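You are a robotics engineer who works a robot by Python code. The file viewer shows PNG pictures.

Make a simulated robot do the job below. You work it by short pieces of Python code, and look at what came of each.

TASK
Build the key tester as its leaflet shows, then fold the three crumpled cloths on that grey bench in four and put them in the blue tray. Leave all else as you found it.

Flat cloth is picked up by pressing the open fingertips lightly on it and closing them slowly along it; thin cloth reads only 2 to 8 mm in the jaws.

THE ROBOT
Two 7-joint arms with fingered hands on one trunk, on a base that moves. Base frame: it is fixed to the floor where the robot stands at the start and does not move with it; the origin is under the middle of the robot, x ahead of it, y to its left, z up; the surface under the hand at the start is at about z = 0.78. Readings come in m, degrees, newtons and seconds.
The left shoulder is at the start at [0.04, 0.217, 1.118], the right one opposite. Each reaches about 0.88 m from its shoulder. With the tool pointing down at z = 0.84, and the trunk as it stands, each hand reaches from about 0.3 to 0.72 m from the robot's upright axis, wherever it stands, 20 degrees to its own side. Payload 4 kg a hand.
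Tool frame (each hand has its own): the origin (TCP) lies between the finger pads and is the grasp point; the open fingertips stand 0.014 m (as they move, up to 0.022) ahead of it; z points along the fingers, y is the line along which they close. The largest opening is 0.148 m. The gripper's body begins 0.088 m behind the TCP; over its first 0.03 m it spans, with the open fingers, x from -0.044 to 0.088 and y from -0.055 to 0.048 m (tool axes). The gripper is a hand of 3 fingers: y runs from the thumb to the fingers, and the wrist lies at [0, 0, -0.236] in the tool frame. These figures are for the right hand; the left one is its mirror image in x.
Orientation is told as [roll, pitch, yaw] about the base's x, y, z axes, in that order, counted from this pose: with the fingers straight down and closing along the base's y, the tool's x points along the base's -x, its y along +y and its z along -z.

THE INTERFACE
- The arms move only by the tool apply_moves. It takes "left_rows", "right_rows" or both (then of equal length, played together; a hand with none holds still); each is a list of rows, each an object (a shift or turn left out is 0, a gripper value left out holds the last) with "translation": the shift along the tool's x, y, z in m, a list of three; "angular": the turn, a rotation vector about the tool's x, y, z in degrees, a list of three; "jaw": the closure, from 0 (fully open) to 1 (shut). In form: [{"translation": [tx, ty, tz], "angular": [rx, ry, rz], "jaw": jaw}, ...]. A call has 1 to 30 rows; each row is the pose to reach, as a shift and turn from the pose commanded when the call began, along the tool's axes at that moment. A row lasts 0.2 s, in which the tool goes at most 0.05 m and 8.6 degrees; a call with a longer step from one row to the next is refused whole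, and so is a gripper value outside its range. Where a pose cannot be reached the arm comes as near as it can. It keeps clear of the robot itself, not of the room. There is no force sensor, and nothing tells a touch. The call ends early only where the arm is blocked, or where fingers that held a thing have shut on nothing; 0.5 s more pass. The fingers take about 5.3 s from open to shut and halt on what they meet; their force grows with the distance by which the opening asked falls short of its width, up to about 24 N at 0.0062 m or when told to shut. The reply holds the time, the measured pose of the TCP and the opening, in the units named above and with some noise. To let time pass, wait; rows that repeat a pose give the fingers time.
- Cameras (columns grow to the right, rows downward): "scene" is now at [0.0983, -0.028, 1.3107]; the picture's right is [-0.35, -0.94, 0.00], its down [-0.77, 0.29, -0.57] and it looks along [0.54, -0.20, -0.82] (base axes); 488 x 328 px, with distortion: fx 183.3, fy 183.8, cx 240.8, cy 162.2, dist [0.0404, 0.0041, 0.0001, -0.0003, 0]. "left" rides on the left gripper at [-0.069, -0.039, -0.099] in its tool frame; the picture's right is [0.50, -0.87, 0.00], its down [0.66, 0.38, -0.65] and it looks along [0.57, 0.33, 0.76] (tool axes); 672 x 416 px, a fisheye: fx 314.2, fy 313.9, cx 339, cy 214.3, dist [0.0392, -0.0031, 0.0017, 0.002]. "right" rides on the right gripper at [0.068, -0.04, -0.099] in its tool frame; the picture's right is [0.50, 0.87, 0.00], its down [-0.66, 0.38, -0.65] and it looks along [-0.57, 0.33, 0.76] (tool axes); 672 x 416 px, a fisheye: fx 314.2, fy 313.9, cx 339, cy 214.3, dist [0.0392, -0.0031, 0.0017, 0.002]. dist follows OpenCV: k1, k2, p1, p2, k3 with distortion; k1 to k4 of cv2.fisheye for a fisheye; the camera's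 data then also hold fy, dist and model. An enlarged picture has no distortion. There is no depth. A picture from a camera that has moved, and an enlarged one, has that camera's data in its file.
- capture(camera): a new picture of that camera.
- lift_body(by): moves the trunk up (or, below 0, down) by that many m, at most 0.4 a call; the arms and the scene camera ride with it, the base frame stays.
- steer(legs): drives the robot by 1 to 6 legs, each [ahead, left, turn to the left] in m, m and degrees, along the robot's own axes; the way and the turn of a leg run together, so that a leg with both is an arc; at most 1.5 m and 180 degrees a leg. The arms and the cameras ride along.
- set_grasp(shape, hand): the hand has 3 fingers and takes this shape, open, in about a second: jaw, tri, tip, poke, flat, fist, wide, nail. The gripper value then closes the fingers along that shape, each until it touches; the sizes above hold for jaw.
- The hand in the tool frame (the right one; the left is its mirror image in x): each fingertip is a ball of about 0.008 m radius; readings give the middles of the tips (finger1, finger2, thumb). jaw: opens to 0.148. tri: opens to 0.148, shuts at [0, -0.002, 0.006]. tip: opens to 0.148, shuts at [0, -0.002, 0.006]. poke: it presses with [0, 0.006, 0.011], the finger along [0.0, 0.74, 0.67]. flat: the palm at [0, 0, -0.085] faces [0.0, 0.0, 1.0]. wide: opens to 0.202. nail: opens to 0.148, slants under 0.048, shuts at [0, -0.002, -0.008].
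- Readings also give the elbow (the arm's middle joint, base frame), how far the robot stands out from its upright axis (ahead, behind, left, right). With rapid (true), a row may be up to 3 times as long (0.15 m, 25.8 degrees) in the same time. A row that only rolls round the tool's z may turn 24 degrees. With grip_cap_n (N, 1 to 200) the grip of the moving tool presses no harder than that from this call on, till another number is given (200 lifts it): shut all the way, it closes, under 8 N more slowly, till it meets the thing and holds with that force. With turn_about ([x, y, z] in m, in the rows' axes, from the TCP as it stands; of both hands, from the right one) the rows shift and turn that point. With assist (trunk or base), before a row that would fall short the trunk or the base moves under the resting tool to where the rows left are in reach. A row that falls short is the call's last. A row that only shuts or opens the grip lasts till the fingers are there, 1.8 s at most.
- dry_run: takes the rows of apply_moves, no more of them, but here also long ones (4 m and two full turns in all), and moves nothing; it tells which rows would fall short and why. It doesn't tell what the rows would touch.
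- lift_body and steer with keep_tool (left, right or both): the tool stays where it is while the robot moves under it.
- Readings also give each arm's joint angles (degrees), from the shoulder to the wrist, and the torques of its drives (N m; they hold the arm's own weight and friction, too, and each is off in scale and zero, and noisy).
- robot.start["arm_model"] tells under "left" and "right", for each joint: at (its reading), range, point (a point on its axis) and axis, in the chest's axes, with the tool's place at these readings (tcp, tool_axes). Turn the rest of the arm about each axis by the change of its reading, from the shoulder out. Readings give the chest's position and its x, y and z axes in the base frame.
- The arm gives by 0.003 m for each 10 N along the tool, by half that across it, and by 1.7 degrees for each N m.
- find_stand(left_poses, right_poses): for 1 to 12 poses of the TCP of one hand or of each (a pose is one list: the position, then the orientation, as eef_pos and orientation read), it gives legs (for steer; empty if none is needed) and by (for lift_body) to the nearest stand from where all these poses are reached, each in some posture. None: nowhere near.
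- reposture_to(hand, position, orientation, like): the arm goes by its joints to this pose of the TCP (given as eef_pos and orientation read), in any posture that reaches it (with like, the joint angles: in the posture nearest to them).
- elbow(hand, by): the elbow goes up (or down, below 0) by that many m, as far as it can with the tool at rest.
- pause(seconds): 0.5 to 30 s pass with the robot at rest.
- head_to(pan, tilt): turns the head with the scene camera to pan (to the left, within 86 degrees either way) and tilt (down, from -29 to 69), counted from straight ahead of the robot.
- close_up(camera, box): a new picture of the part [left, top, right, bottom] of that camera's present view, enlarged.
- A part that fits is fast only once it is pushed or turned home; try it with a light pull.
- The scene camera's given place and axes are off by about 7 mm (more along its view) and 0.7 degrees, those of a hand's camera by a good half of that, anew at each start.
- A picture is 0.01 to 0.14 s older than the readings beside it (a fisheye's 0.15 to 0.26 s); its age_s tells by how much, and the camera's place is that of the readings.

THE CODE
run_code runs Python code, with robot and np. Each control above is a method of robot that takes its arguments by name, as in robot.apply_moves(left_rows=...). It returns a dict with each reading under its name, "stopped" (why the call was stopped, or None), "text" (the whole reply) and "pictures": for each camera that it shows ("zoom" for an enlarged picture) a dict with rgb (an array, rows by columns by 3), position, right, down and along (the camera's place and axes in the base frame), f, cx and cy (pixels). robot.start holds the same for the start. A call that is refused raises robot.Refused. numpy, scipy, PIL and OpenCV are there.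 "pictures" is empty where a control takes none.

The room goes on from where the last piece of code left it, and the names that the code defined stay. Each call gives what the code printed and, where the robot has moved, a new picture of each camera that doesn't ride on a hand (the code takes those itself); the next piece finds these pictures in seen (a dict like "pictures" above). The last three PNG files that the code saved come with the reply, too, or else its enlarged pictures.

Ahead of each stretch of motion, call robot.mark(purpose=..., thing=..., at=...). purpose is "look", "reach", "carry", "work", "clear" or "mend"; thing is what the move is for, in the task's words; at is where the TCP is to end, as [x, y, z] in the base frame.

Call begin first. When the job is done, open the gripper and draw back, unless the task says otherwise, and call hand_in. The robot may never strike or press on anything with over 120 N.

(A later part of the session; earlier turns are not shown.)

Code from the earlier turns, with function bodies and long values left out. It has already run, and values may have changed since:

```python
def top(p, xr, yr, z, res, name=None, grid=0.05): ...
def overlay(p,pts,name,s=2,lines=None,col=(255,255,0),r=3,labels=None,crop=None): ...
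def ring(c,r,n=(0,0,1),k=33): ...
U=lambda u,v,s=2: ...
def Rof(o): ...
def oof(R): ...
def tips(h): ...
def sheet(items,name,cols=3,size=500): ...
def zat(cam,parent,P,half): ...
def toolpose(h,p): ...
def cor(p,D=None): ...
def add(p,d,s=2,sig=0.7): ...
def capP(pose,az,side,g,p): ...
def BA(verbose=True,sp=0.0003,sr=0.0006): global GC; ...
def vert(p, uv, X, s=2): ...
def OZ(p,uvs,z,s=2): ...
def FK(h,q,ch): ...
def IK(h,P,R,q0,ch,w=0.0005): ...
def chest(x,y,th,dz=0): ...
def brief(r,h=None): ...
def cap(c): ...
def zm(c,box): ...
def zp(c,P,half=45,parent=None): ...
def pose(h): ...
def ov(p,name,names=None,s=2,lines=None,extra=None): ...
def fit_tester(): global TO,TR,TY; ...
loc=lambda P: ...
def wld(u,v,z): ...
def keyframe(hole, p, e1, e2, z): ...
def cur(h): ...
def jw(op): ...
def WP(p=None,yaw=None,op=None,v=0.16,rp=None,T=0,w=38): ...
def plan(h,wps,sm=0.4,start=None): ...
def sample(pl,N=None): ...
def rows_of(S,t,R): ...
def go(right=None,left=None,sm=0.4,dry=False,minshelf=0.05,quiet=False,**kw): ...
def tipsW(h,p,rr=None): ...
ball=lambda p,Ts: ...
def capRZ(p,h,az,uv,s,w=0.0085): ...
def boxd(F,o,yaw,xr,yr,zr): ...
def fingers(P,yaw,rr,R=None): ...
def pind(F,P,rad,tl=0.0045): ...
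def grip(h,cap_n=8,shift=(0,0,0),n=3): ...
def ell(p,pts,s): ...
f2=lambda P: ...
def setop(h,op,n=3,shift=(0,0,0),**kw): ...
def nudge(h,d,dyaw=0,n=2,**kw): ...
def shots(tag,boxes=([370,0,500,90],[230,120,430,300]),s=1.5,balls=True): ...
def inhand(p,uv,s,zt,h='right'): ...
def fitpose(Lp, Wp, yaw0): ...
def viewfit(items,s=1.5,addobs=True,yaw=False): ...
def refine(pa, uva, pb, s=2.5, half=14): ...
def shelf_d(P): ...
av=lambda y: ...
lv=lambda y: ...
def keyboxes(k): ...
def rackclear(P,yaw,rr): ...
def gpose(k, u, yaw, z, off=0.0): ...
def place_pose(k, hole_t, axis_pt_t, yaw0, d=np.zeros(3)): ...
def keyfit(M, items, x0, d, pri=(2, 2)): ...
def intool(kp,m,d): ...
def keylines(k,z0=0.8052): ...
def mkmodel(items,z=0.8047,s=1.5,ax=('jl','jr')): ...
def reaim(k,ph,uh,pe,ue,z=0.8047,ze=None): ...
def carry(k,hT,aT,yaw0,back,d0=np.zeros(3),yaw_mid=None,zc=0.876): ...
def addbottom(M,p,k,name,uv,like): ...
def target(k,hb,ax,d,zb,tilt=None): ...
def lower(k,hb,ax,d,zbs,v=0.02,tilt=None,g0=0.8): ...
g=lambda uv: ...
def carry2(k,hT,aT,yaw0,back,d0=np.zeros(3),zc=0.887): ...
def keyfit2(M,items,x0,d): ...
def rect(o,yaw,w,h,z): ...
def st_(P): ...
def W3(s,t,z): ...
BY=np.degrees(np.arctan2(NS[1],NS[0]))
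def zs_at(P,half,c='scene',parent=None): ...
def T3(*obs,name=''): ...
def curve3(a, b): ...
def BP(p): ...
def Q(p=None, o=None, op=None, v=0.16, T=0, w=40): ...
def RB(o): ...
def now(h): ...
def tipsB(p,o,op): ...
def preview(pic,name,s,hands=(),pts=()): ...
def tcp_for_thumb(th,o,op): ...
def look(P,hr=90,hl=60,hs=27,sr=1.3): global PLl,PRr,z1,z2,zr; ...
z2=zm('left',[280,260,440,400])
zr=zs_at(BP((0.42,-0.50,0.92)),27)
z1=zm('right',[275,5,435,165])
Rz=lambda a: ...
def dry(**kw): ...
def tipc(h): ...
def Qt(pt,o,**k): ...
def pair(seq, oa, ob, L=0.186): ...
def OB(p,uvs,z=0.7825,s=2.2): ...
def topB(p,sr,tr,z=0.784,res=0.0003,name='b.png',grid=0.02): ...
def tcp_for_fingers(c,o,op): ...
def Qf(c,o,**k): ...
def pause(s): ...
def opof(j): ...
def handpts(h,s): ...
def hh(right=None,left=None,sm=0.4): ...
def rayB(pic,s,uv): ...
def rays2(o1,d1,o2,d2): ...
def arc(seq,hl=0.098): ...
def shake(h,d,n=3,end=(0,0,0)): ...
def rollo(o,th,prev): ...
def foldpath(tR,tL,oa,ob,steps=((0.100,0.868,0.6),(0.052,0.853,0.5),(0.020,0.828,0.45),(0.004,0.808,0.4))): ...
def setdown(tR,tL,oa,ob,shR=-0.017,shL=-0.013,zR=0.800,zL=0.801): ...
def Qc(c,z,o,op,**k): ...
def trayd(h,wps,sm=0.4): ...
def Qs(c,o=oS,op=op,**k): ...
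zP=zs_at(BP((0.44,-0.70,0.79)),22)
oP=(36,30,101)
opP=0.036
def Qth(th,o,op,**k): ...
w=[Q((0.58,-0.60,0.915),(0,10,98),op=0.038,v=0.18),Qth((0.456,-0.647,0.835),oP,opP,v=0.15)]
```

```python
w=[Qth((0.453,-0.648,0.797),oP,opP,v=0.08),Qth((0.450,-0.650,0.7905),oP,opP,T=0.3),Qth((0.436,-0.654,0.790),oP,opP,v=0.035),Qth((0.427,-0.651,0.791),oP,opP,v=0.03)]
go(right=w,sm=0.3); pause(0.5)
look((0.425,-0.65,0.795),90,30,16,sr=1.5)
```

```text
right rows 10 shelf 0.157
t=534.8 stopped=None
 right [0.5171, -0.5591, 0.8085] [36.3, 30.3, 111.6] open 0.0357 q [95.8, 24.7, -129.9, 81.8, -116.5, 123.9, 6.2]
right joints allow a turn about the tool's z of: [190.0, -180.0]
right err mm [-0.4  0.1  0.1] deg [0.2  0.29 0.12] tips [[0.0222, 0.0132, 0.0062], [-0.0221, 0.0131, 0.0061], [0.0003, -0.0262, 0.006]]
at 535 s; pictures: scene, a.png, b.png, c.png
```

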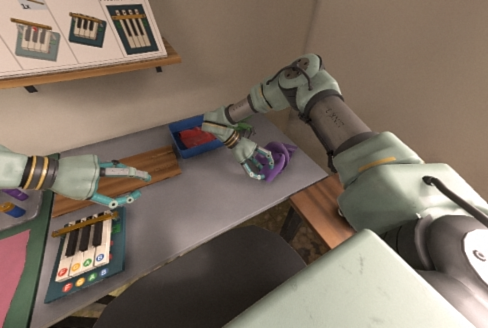

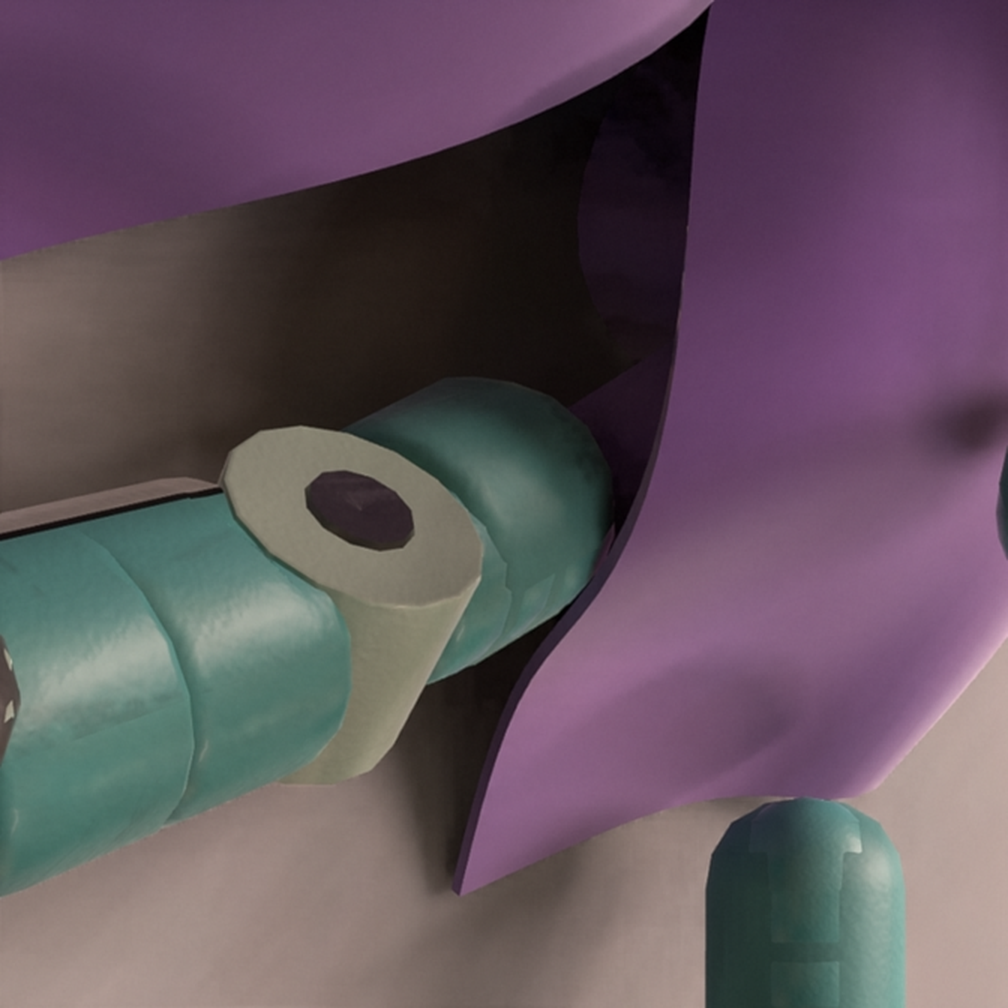

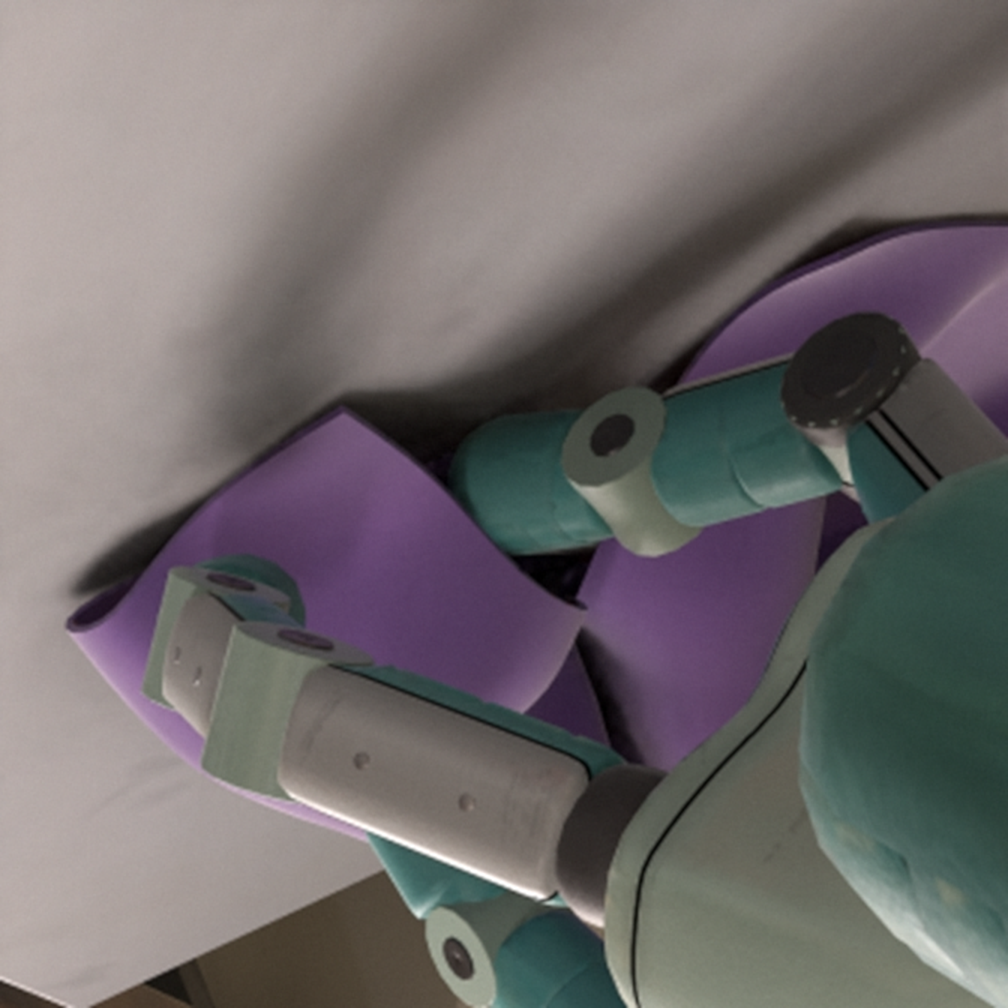

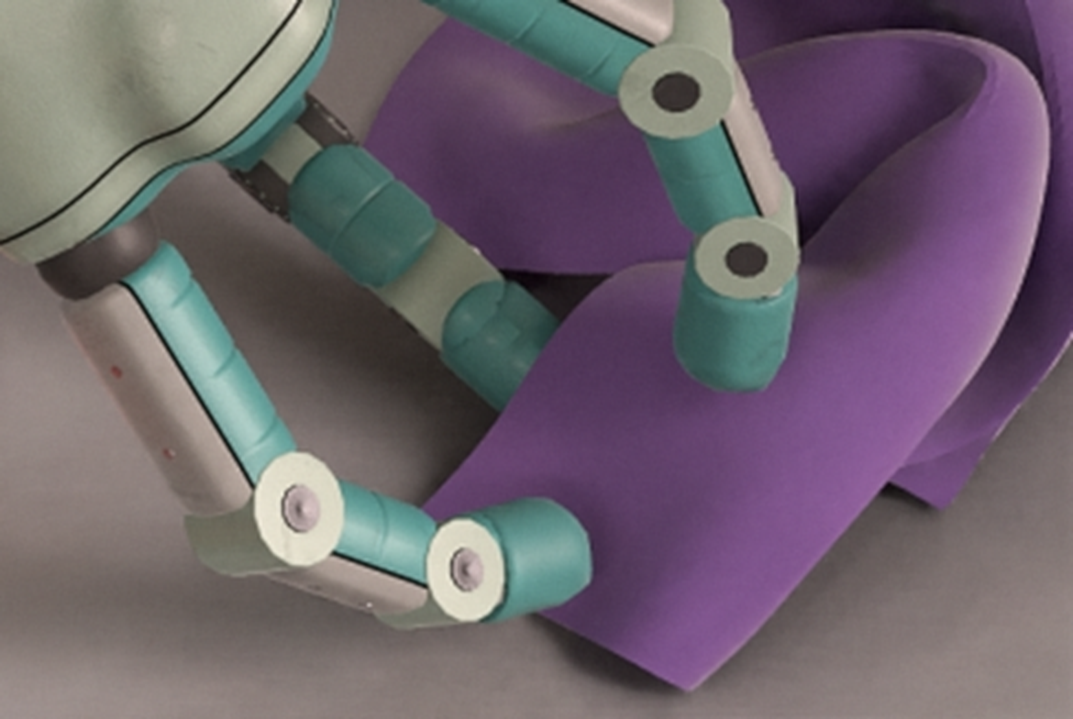

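```python
T3((z1,1.5,(457,893)),(z2,1.5,(343,408)),name='P1')
curve3((z1,1.5,[(490,770),(540,655),(600,575),(645,490),(675,350),(692,180)]),(z2,1.5,[(343,408),(410,455),(455,500),(500,550),(550,595),(583,605)]))
w=[Qth((0.428,-0.659,0.7895),oP,opP,T=0.4),Qth((0.416,-0.660,0.7895),oP,opP,T=0.5),Qth((0.414,-0.654,0.794),oP,opP,T=0.4)]
go(right=w,sm=0.2); pause(0.5)
look((0.415,-0.65,0.795),90,30,16,sr=1.5)
```

```text
P1 [ 0.4145 -0.6179  0.7834] err mm [0.4 0.4]
(490, 770) [[0.42, -0.631, 0.791]]
(540, 655) [[0.422, -0.641, 0.795]]
(600, 575) [[0.425, -0.649, 0.802]]
(645, 490) [[0.427, -0.656, 0.807]]
(675, 350) [[0.426, -0.665, 0.804]]
(692, 180) [[0.425, -0.677, 0.8]]
right rows 8 shelf 0.204
t=537.3 stopped=None
 right [0.5053, -0.5651, 0.8116] [36.0, 29.9, 111.5] open 0.0367 q [96.6, 26.8, -129.4, 86.0, -116.7, 123.4, 8.7]
right joints allow a turn about the tool's z of: [190.0, -180.0]
right err mm [ 0.1 -0.4  0.2] deg [-0.07 -0.09 -0.01] tips [[0.0222, 0.0132, 0.0062], [-0.0221, 0.0131, 0.0061], [0.0003, -0.0262, 0.006]]
at 538 s; pictures: scene, a.png, b.png, c.png
```

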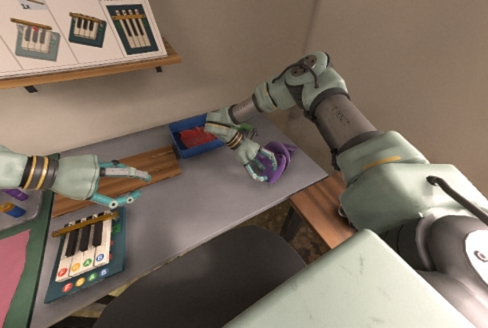

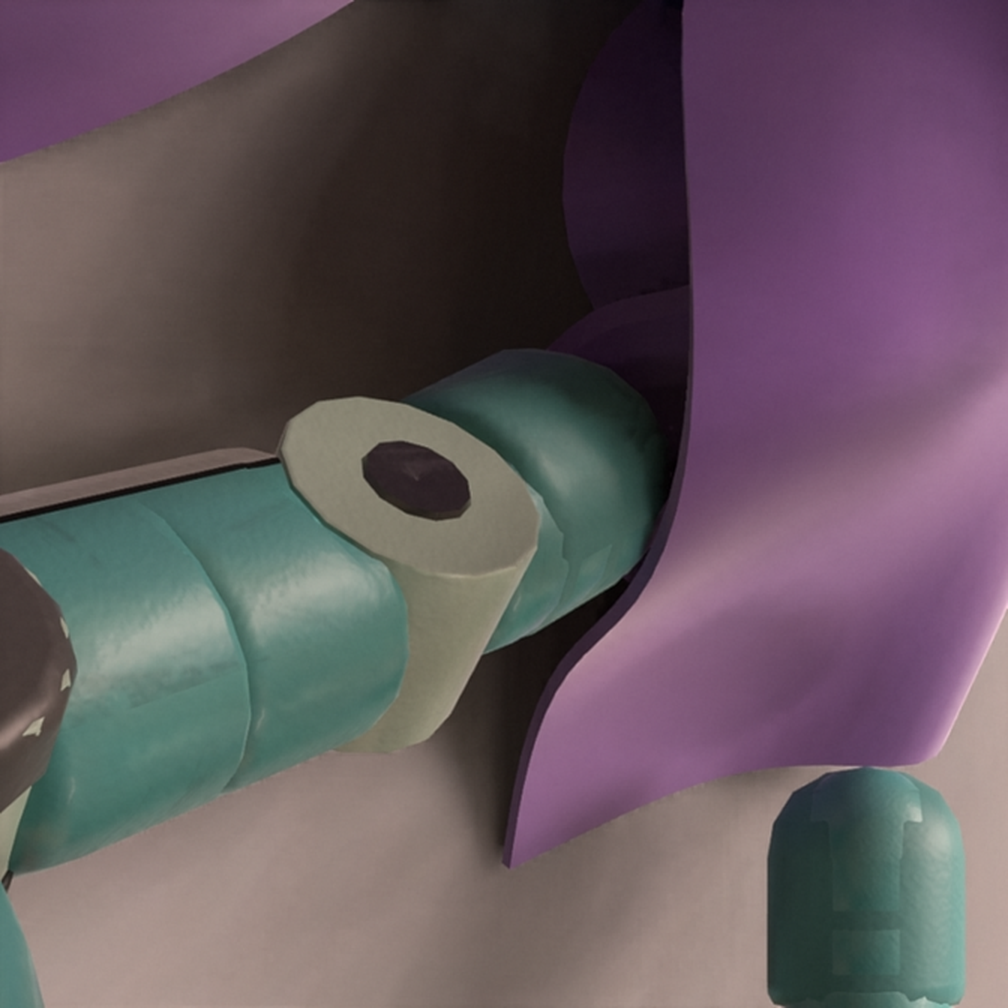

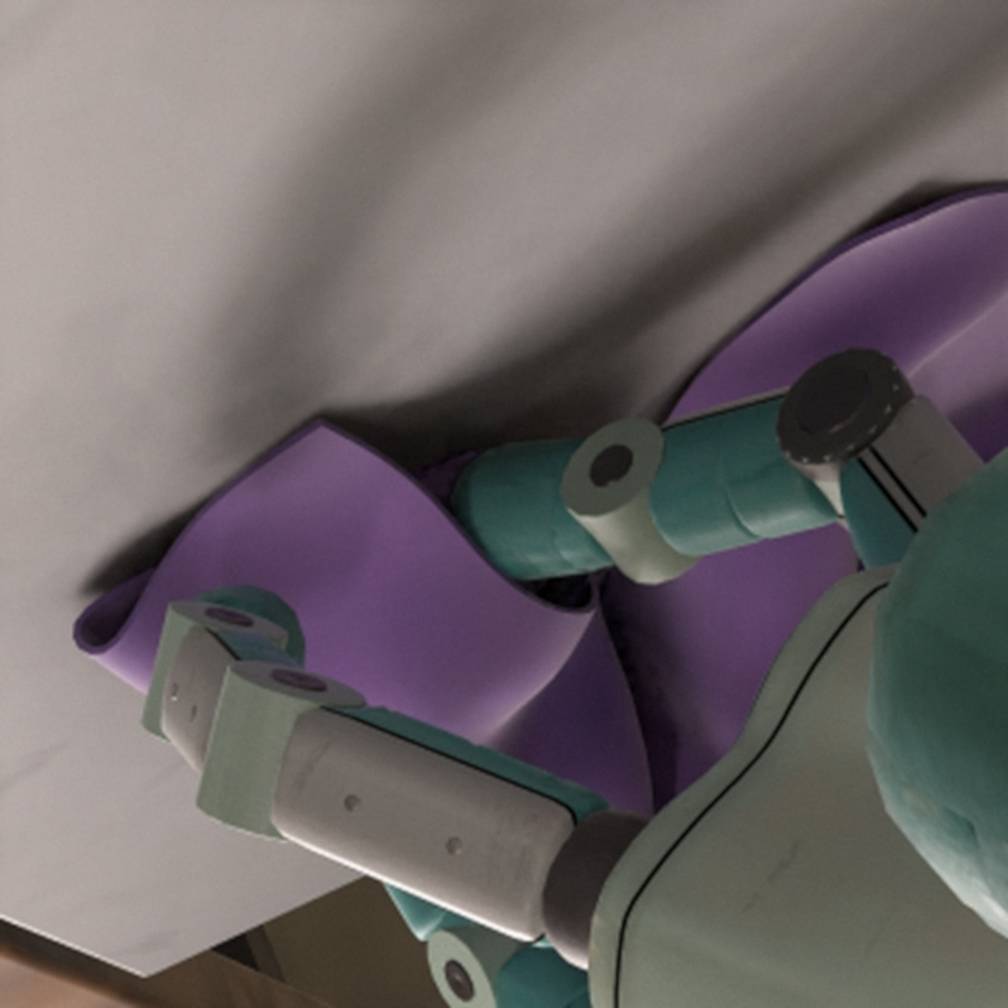

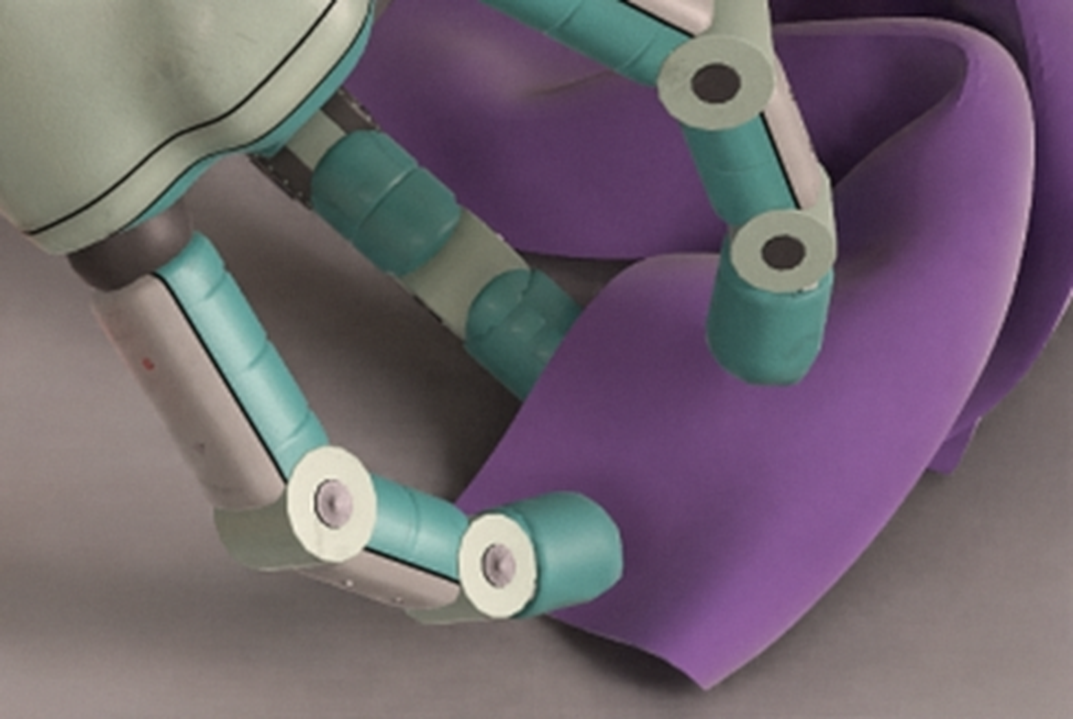

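```python
T3((z1,1.5,(507,866)),(z2,1.5,(321,422)),name='P1')
curve3((z1,1.5,[(520,770),(560,670),(620,610),(665,520),(688,400),(690,250)]),(z2,1.5,[(321,422),(400,468),(450,515),(490,565),(540,600),(590,608)]))
th=np.array([0.411,-0.654,0.801])
w=[Qth(th,oP,0.028,T=0.5),Qth(th+[0,0,0.002],oP,0.0,T=1.1),Q(T=0.4)]
go(right=w,grip_cap_n=14); pause(0.5)
look(tipc('right'),100,30,16,sr=1.5)
```

```text
P1 [ 0.4011 -0.6193  0.7832] err mm [0.4 0.4]
(520, 770) [[0.407, -0.63, 0.79]]
(560, 670) [[0.409, -0.64, 0.793]]
(620, 610) [[0.411, -0.646, 0.801], [0.421, -0.648, 0.813]]
(665, 520) [[0.415, -0.654, 0.807]]
(688, 400) [[0.414, -0.662, 0.805]]
(690, 250) [[0.408, -0.674, 0.793], [0.418, -0.672, 0.805]]
right rows 12 shelf 0.204
t=541.1 stopped=None
 right [0.5148, -0.5654, 0.8127] [36.1, 29.9, 111.5] open 0.0000 q [96.7, 26.0, -130.0, 83.4, -116.4, 123.5, 6.5]
right joints allow a turn about the tool's z of: [190.0, -180.0]
right err mm [-0.3 -0.7 -0. ] deg [-0.05 -0.09 -0.01] tips [[0.0045, 0.0058, 0.0078], [-0.0058, 0.004, 0.008], [-0.0008, -0.0071, 0.0082]]
at 542 s; pictures: scene, a.png, b.png, c.png
```

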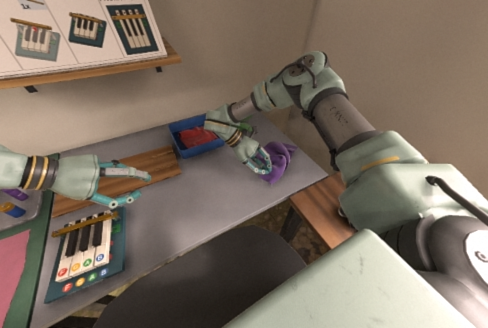

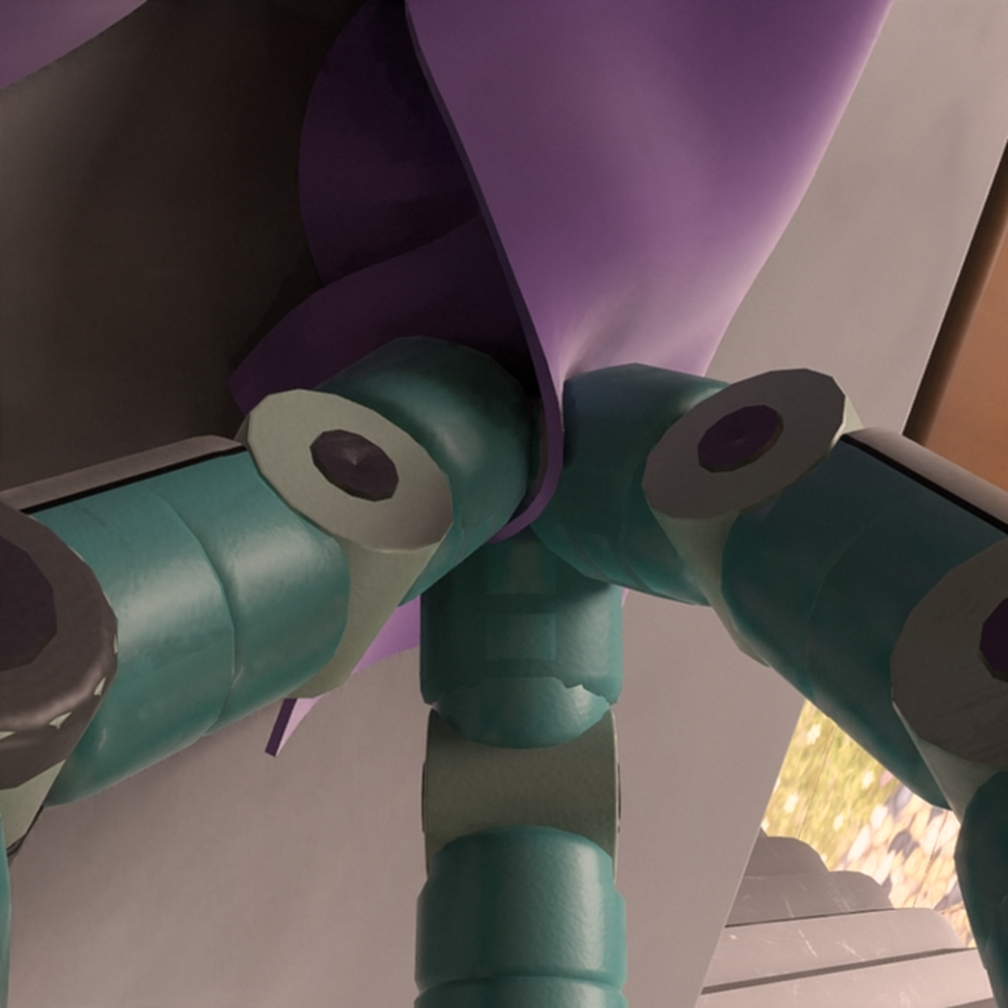

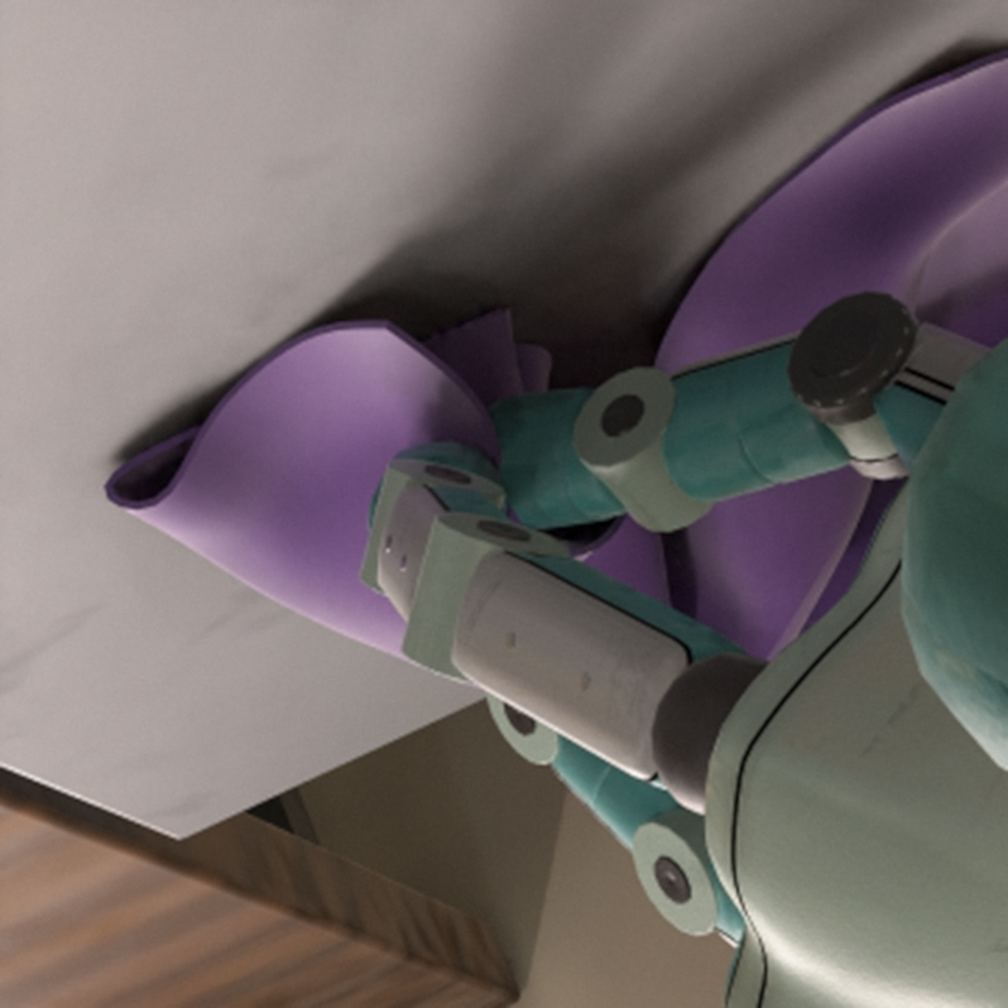

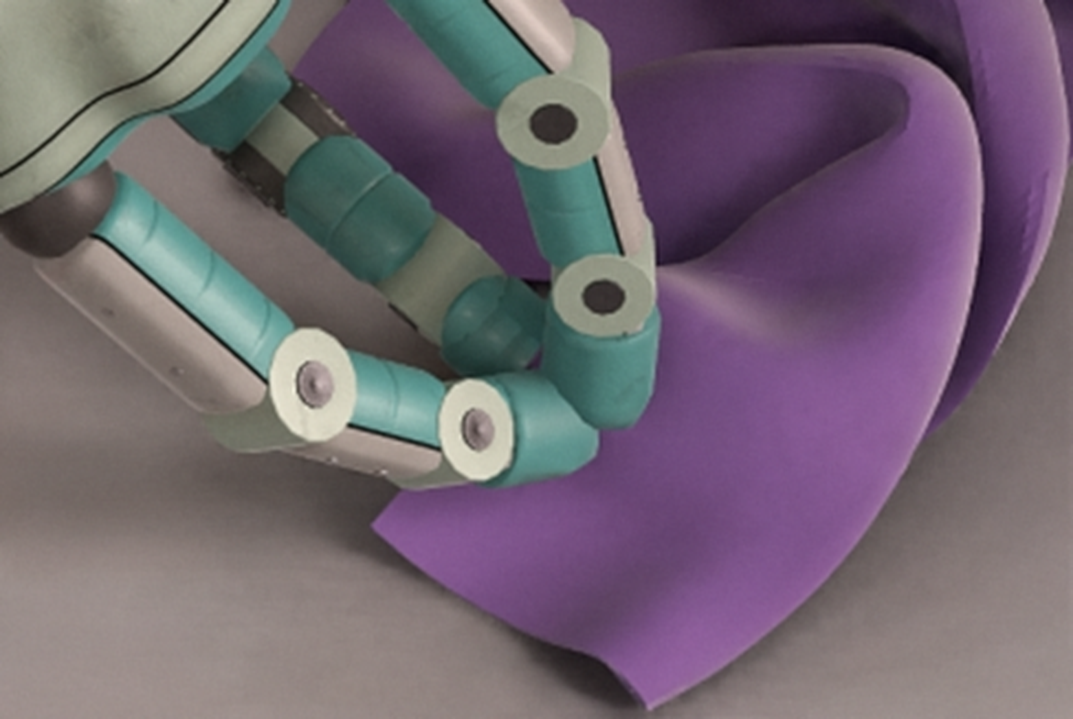

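```python
p0=tipc('right')
robot.mark(purpose='carry',thing='purple cloth, lifted by a corner',at=BP((0.45,-0.47,1.125)).tolist())
go(right=[Qt(p0+[0.008,0.012,0.05],(26,24,99),v=0.07)]); pause(0.5)
look(tipc('right'),100,40,24,sr=1.3)
```

```text
right rows 6 shelf 0.191
t=543.2 stopped=None
 right [0.5203, -0.5523, 0.8628] [26.3, 24.1, 109.6] open 0.0000 q [104.1, 32.2, -124.4, 93.9, -116.2, 120.8, 10.1]
right joints allow a turn about the tool's z of: [190.0, -180.0]
right err mm [ 0.3  0.2 -0.1] deg [0.14 0.08 0.07] tips [[0.0045, 0.0058, 0.0078], [-0.0058, 0.004, 0.008], [-0.0008, -0.0071, 0.0082]]
at 544 s; pictures: scene, a.png, b.png, c.png
```

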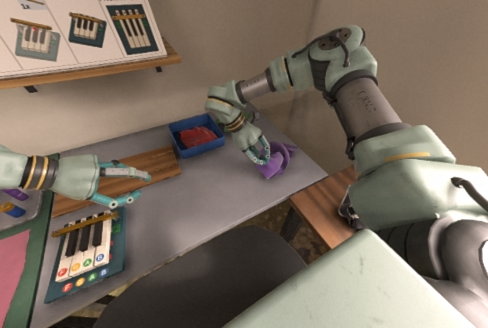

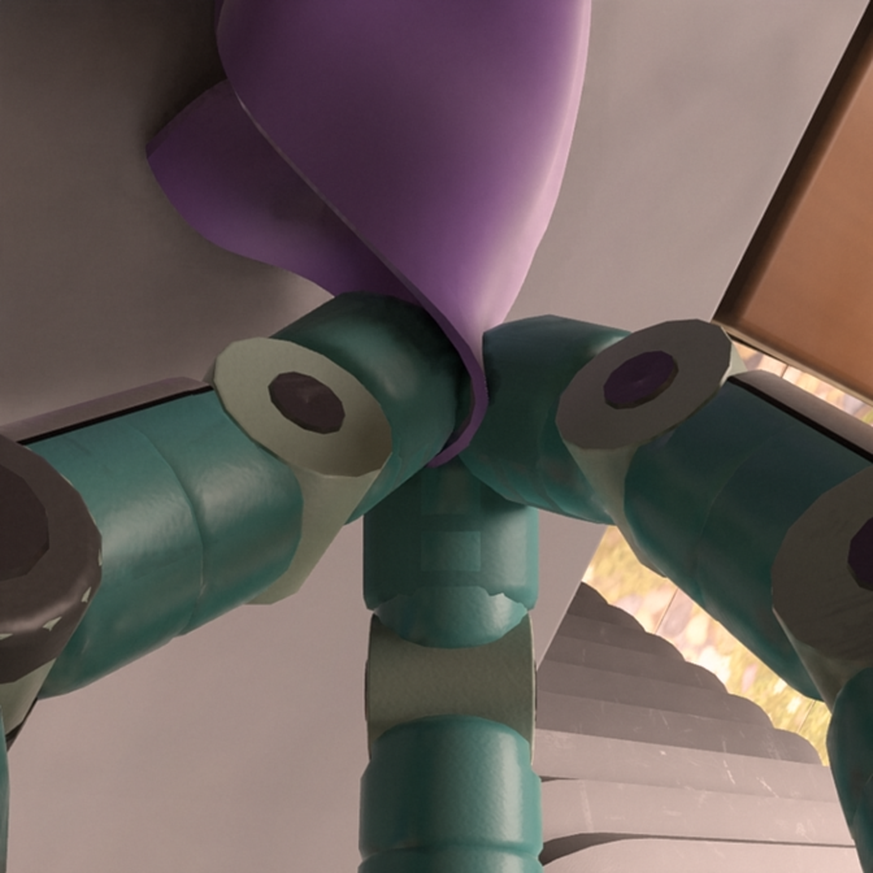

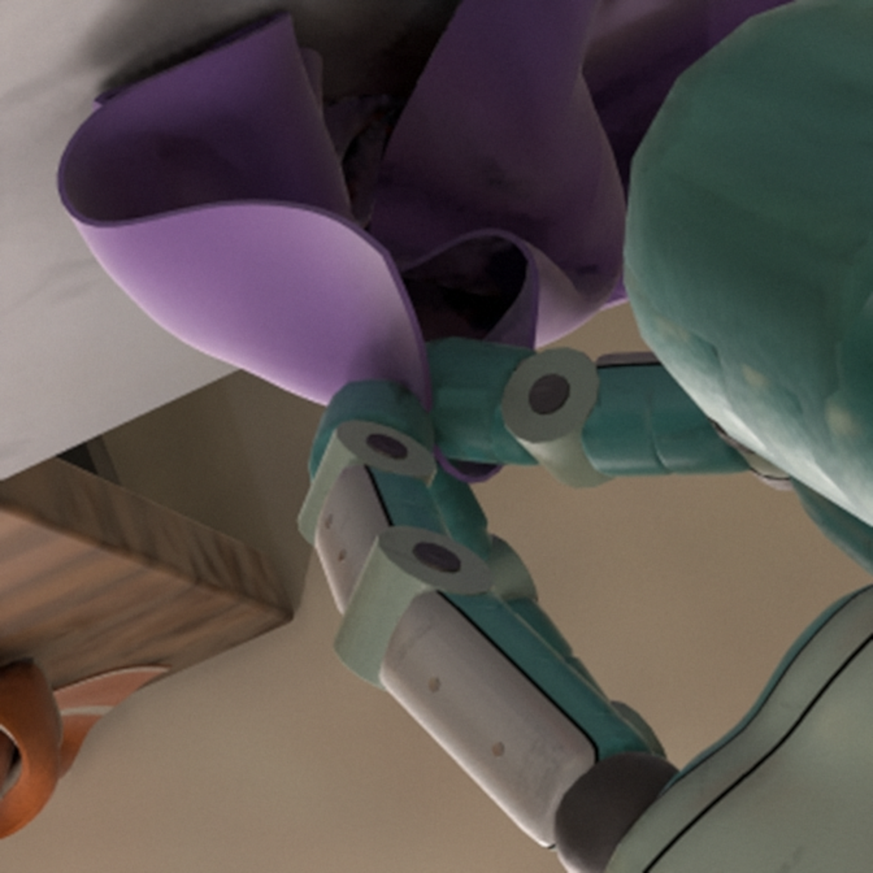

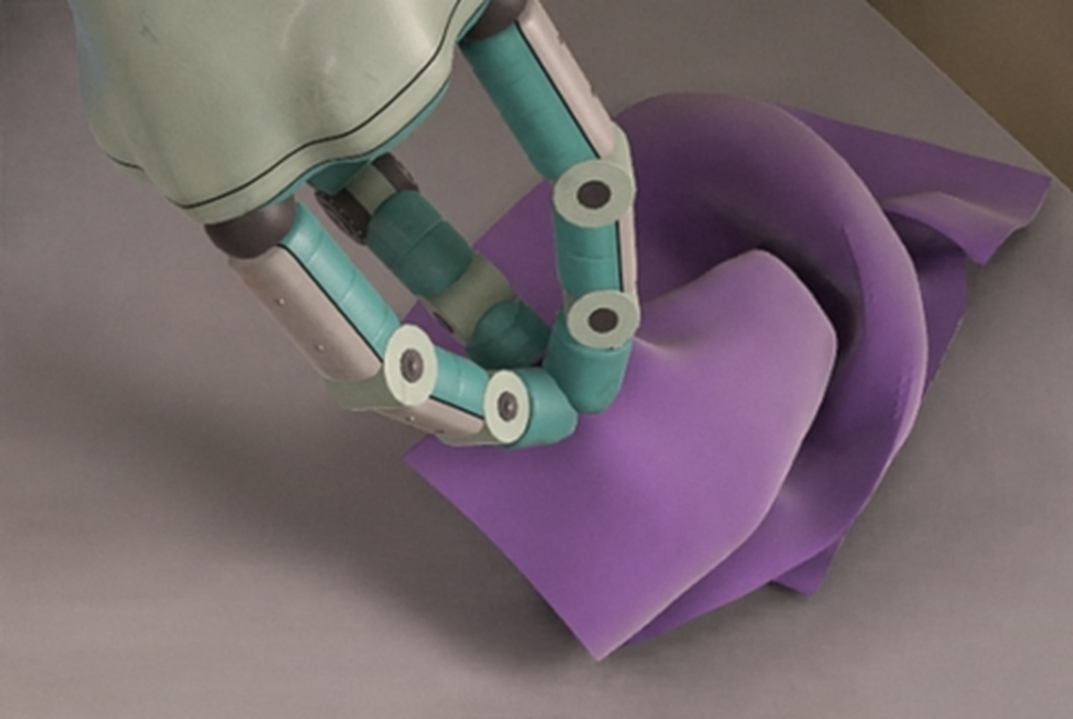

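```python
w=[Qt((0.425,-0.60,0.97),(10,5,97),v=0.16),Qt((0.44,-0.52,1.08),(0,-15,95),v=0.16),Qt((0.445,-0.455,1.125),(0,-28,92),v=0.12)]
print(dry(right=w),hh(w,None).min())
go(right=w); pause(2.0)
look((0.45,-0.45,0.96),'full','full',55)
```

```text
every row is in reach 192
right rows 14 shelf 0.191
t=547.0 stopped=None
 right [0.5193, -0.3676, 1.1282] [0.3, -28.2, 102.3] open 0.0000 q [112.7, 41.4, -83.0, 94.8, -87.6, 104.0, 25.7]
right joints allow a turn about the tool's z of: [150.0, -190.0]
right err mm [0.5 0.2 0.3] deg [ 0.15 -0.22 -0.1 ] tips [[0.003, 0.0051, 0.0073], [-0.0067, 0.0004, 0.0083], [-0.0008, -0.0071, 0.0082]]
at 550 s; pictures: scene, a.png, b.png, c.png
```

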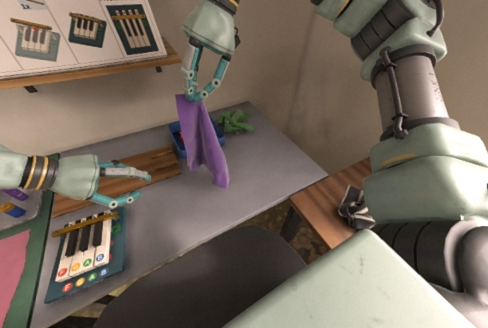

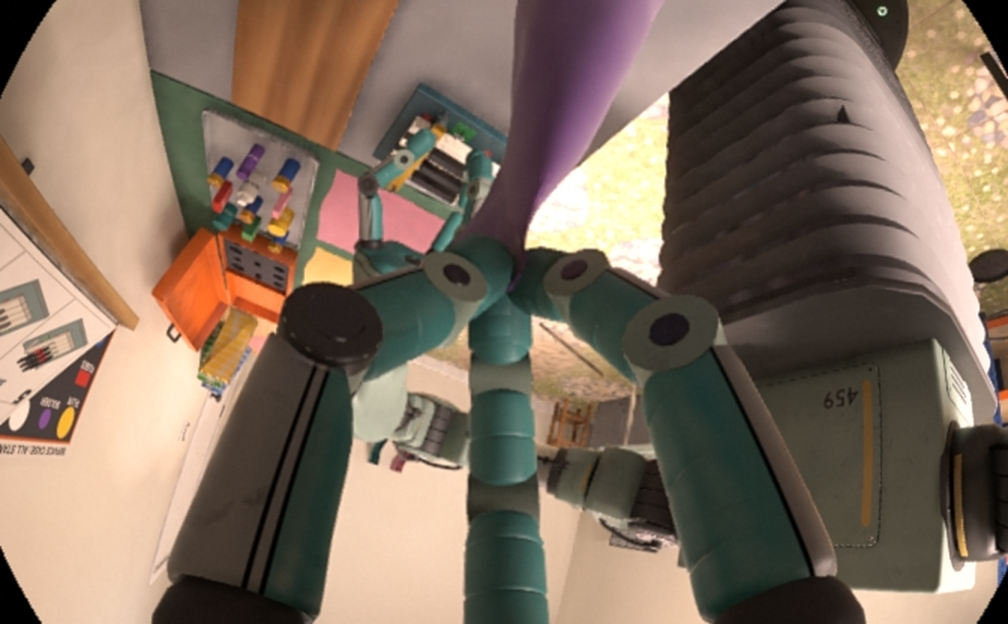

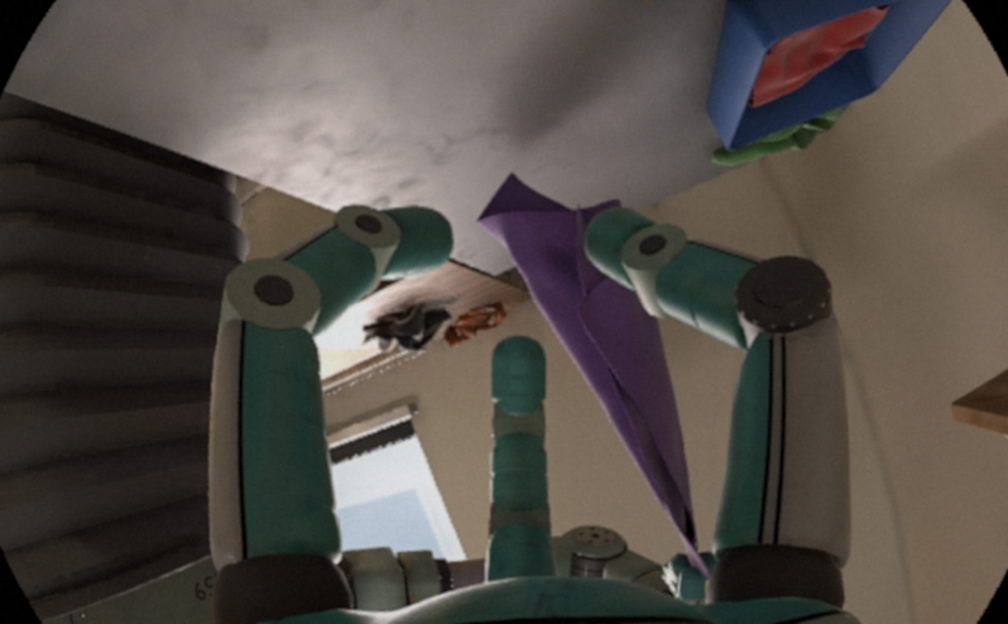

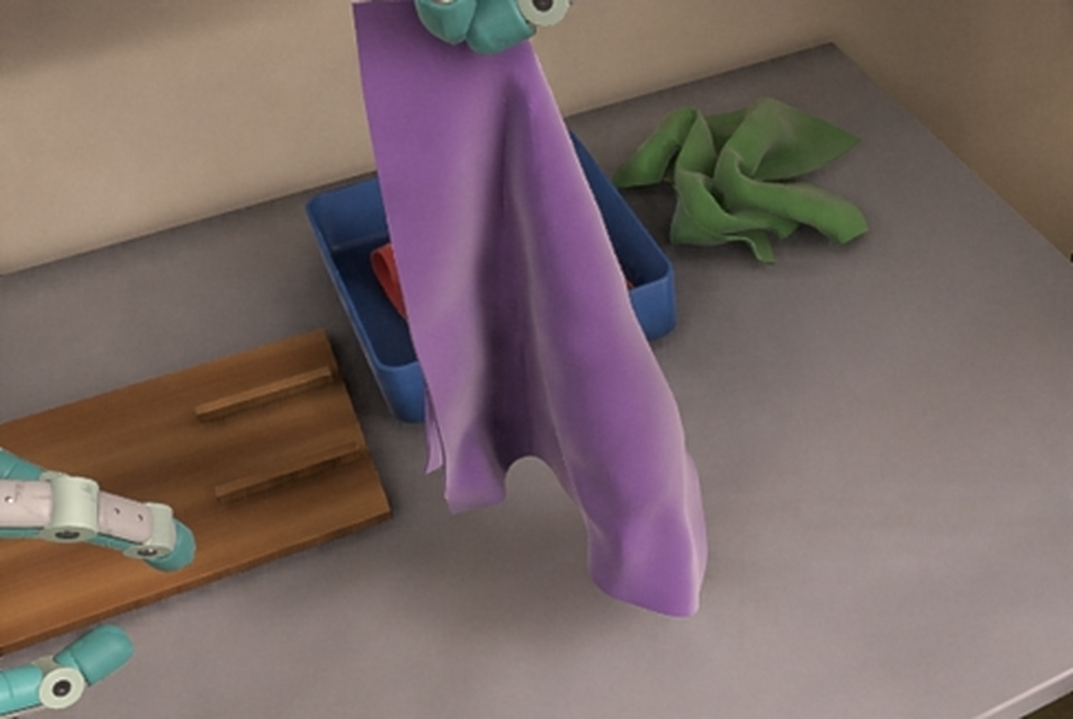

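```python
look((0.45,-0.42,0.915),0,65,22,sr=1.5); print(tipc('right'))
```

```text
[ 0.4455 -0.4549  1.1254]
at 552 s; pictures: b.png, c.png
```

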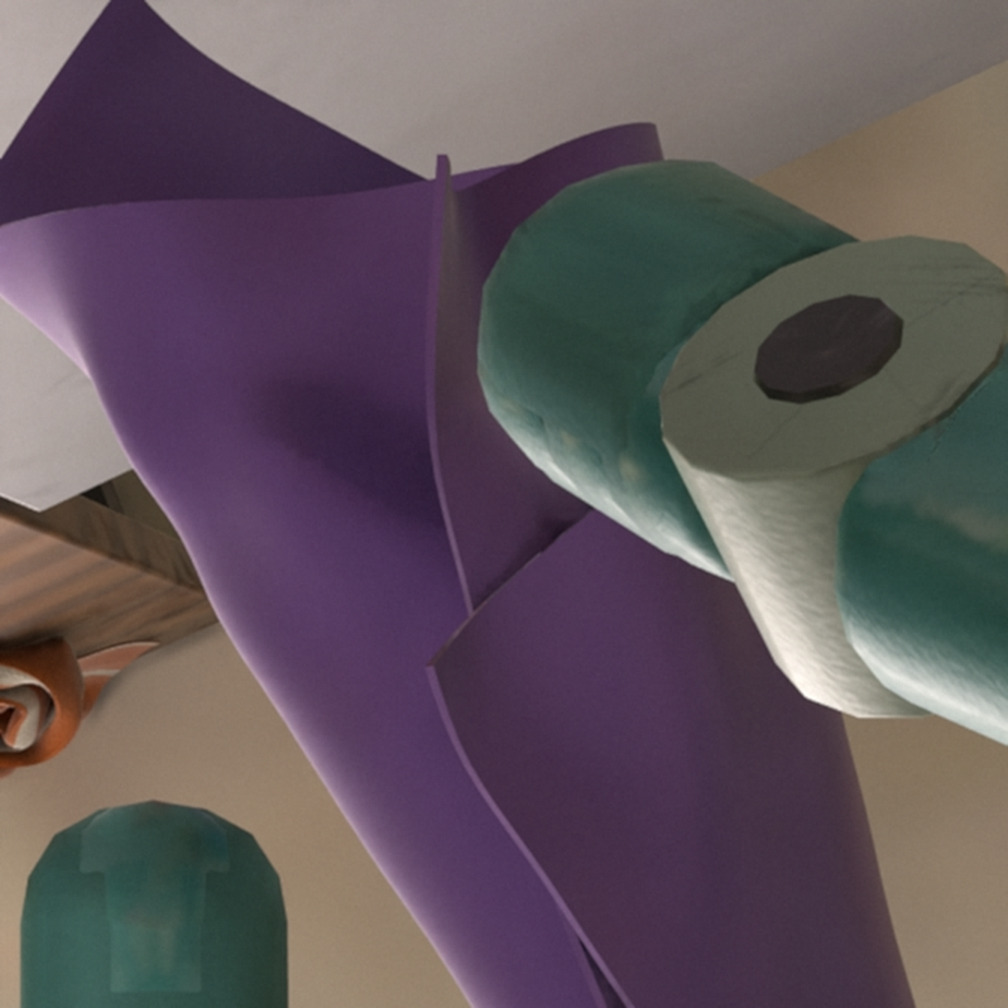

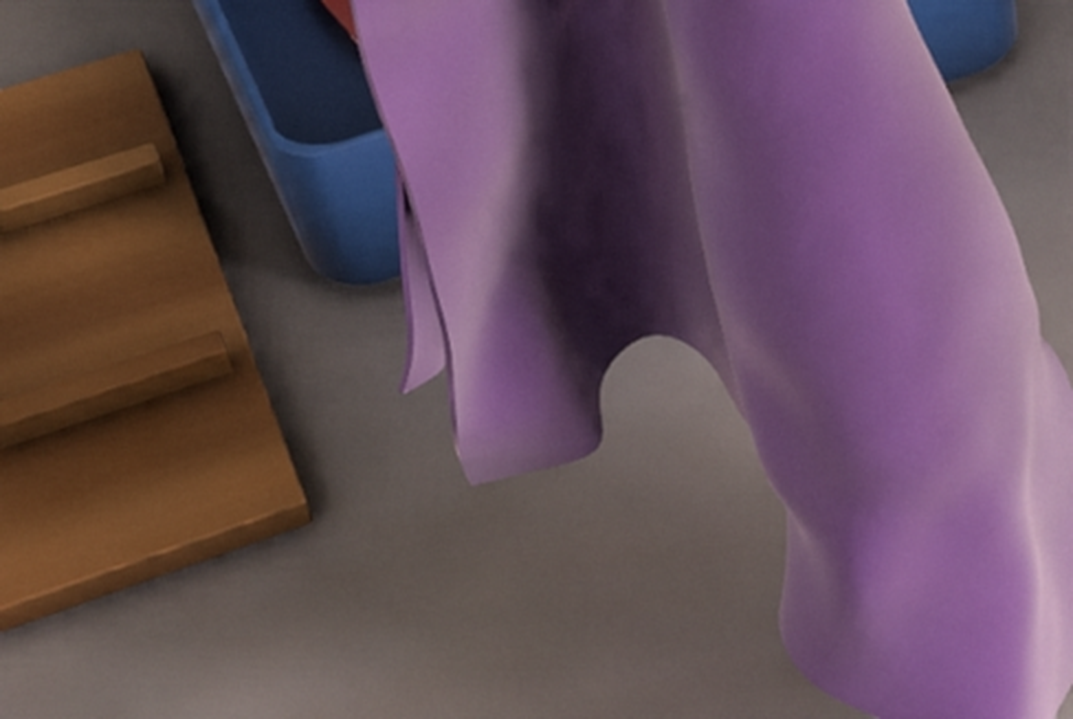

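```python
X=T3((z2,1.5,(443,155)),(zr,2.2,(473,484)),name='X')
Y=T3((z2,1.5,(428,667)),(zr,2.2,(403,392)),name='Y')
print('X side'); curve3((zr,2.2,[(457,445),(448,345),(428,260),(400,165)]),(z2,1.5,[(443,155),(433,300),(432,420),(450,530),(471,610),(520,780),(590,960)]))
print('Y side'); curve3((zr,2.2,[(410,340),(403,260),(400,190)]),(z2,1.5,[(428,667),(470,770),(560,900),(630,1005)]))
print('Y bottom'); curve3((zr,2.2,[(425,380),(443,368)]),(z2,1.5,[(428,667),(475,612),(540,553),(592,510)]))
print('X bottom'); curve3((zr,2.2,[(520,474),(570,460),(598,445),(603,380),(660,335)]),(z2,1.5,[(443,155),(455,175),(520,163),(600,130),(655,124)]))
print(np.linalg.norm(X-tipc('right')),np.linalg.norm(Y-tipc('right')))
```

```text
X [ 0.4628 -0.4047  0.8763] err mm [0.8 0.8]
Y [ 0.4396 -0.3959  0.9311] err mm [0.7 0.7]
X side
(457, 445) [[0.454, -0.403, 0.897]]
(448, 345) [[0.446, -0.406, 0.931]]
(428, 260) [[0.443, -0.407, 0.954]]
(400, 165) [[0.445, -0.407, 0.971]]
Y side
(410, 340) [[0.44, -0.4, 0.942]]
(403, 260) [[0.442, -0.403, 0.957]]
(400, 190) [[0.444, -0.406, 0.97]]
Y bottom
(425, 380) [[0.44, -0.4, 0.931]]
(443, 368) [[0.443, -0.404, 0.929]]
X bottom
(520, 474) [[0.463, -0.414, 0.874]]
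(570, 460) [[0.463, -0.423, 0.871]]
(598, 445) [[0.463, -0.429, 0.872]]
(603, 380) [[0.478, -0.436, 0.873]]
(660, 335) [[0.487, -0.45, 0.87]]
0.2547428438227547 0.2031457366427586
at 552 s; pictures: none, as the robot has not moved
```

```python
oL=tuple(rollo((0,55,92),14,92)); Pp=np.array([0.4555,-0.419,0.8925])
w=[Qt(Pp+[0,0.06,0.008],oL,op=0.04,v=0.14),Qt(Pp,oL,v=0.07)]
print(oL,dry(left=w),hh(None,w).min())
robot.mark(purpose='reach',thing='second corner of the purple cloth',at=BP(Pp).tolist())
go(left=w); pause(0.5)
look(Pp,0,90,22,sr=1.5)
```

```text
(np.float64(-19.060045139788045), np.float64(52.63823179427953), np.float64(68.50589180146696)) every row is in reach 149
left rows 11 shelf 0.245
t=555.1 stopped=None
 left [0.5216, -0.3275, 0.8937] [-18.8, 52.7, 79.0] open 0.0405 q [70.1, 28.6, -77.6, 103.0, -100.2, 51.4, 38.1]
left joints allow a turn about the tool's z of: [210.0, -140.0]
left err mm [-0.2 -0.3  0.4] deg [ 0.12  0.02 -0.06] tips [[-0.0245, 0.0135, 0.0065], [0.024, 0.0136, 0.0069], [0.0, -0.0292, 0.0065]]
at 556 s; pictures: scene, b.png, c.png
```

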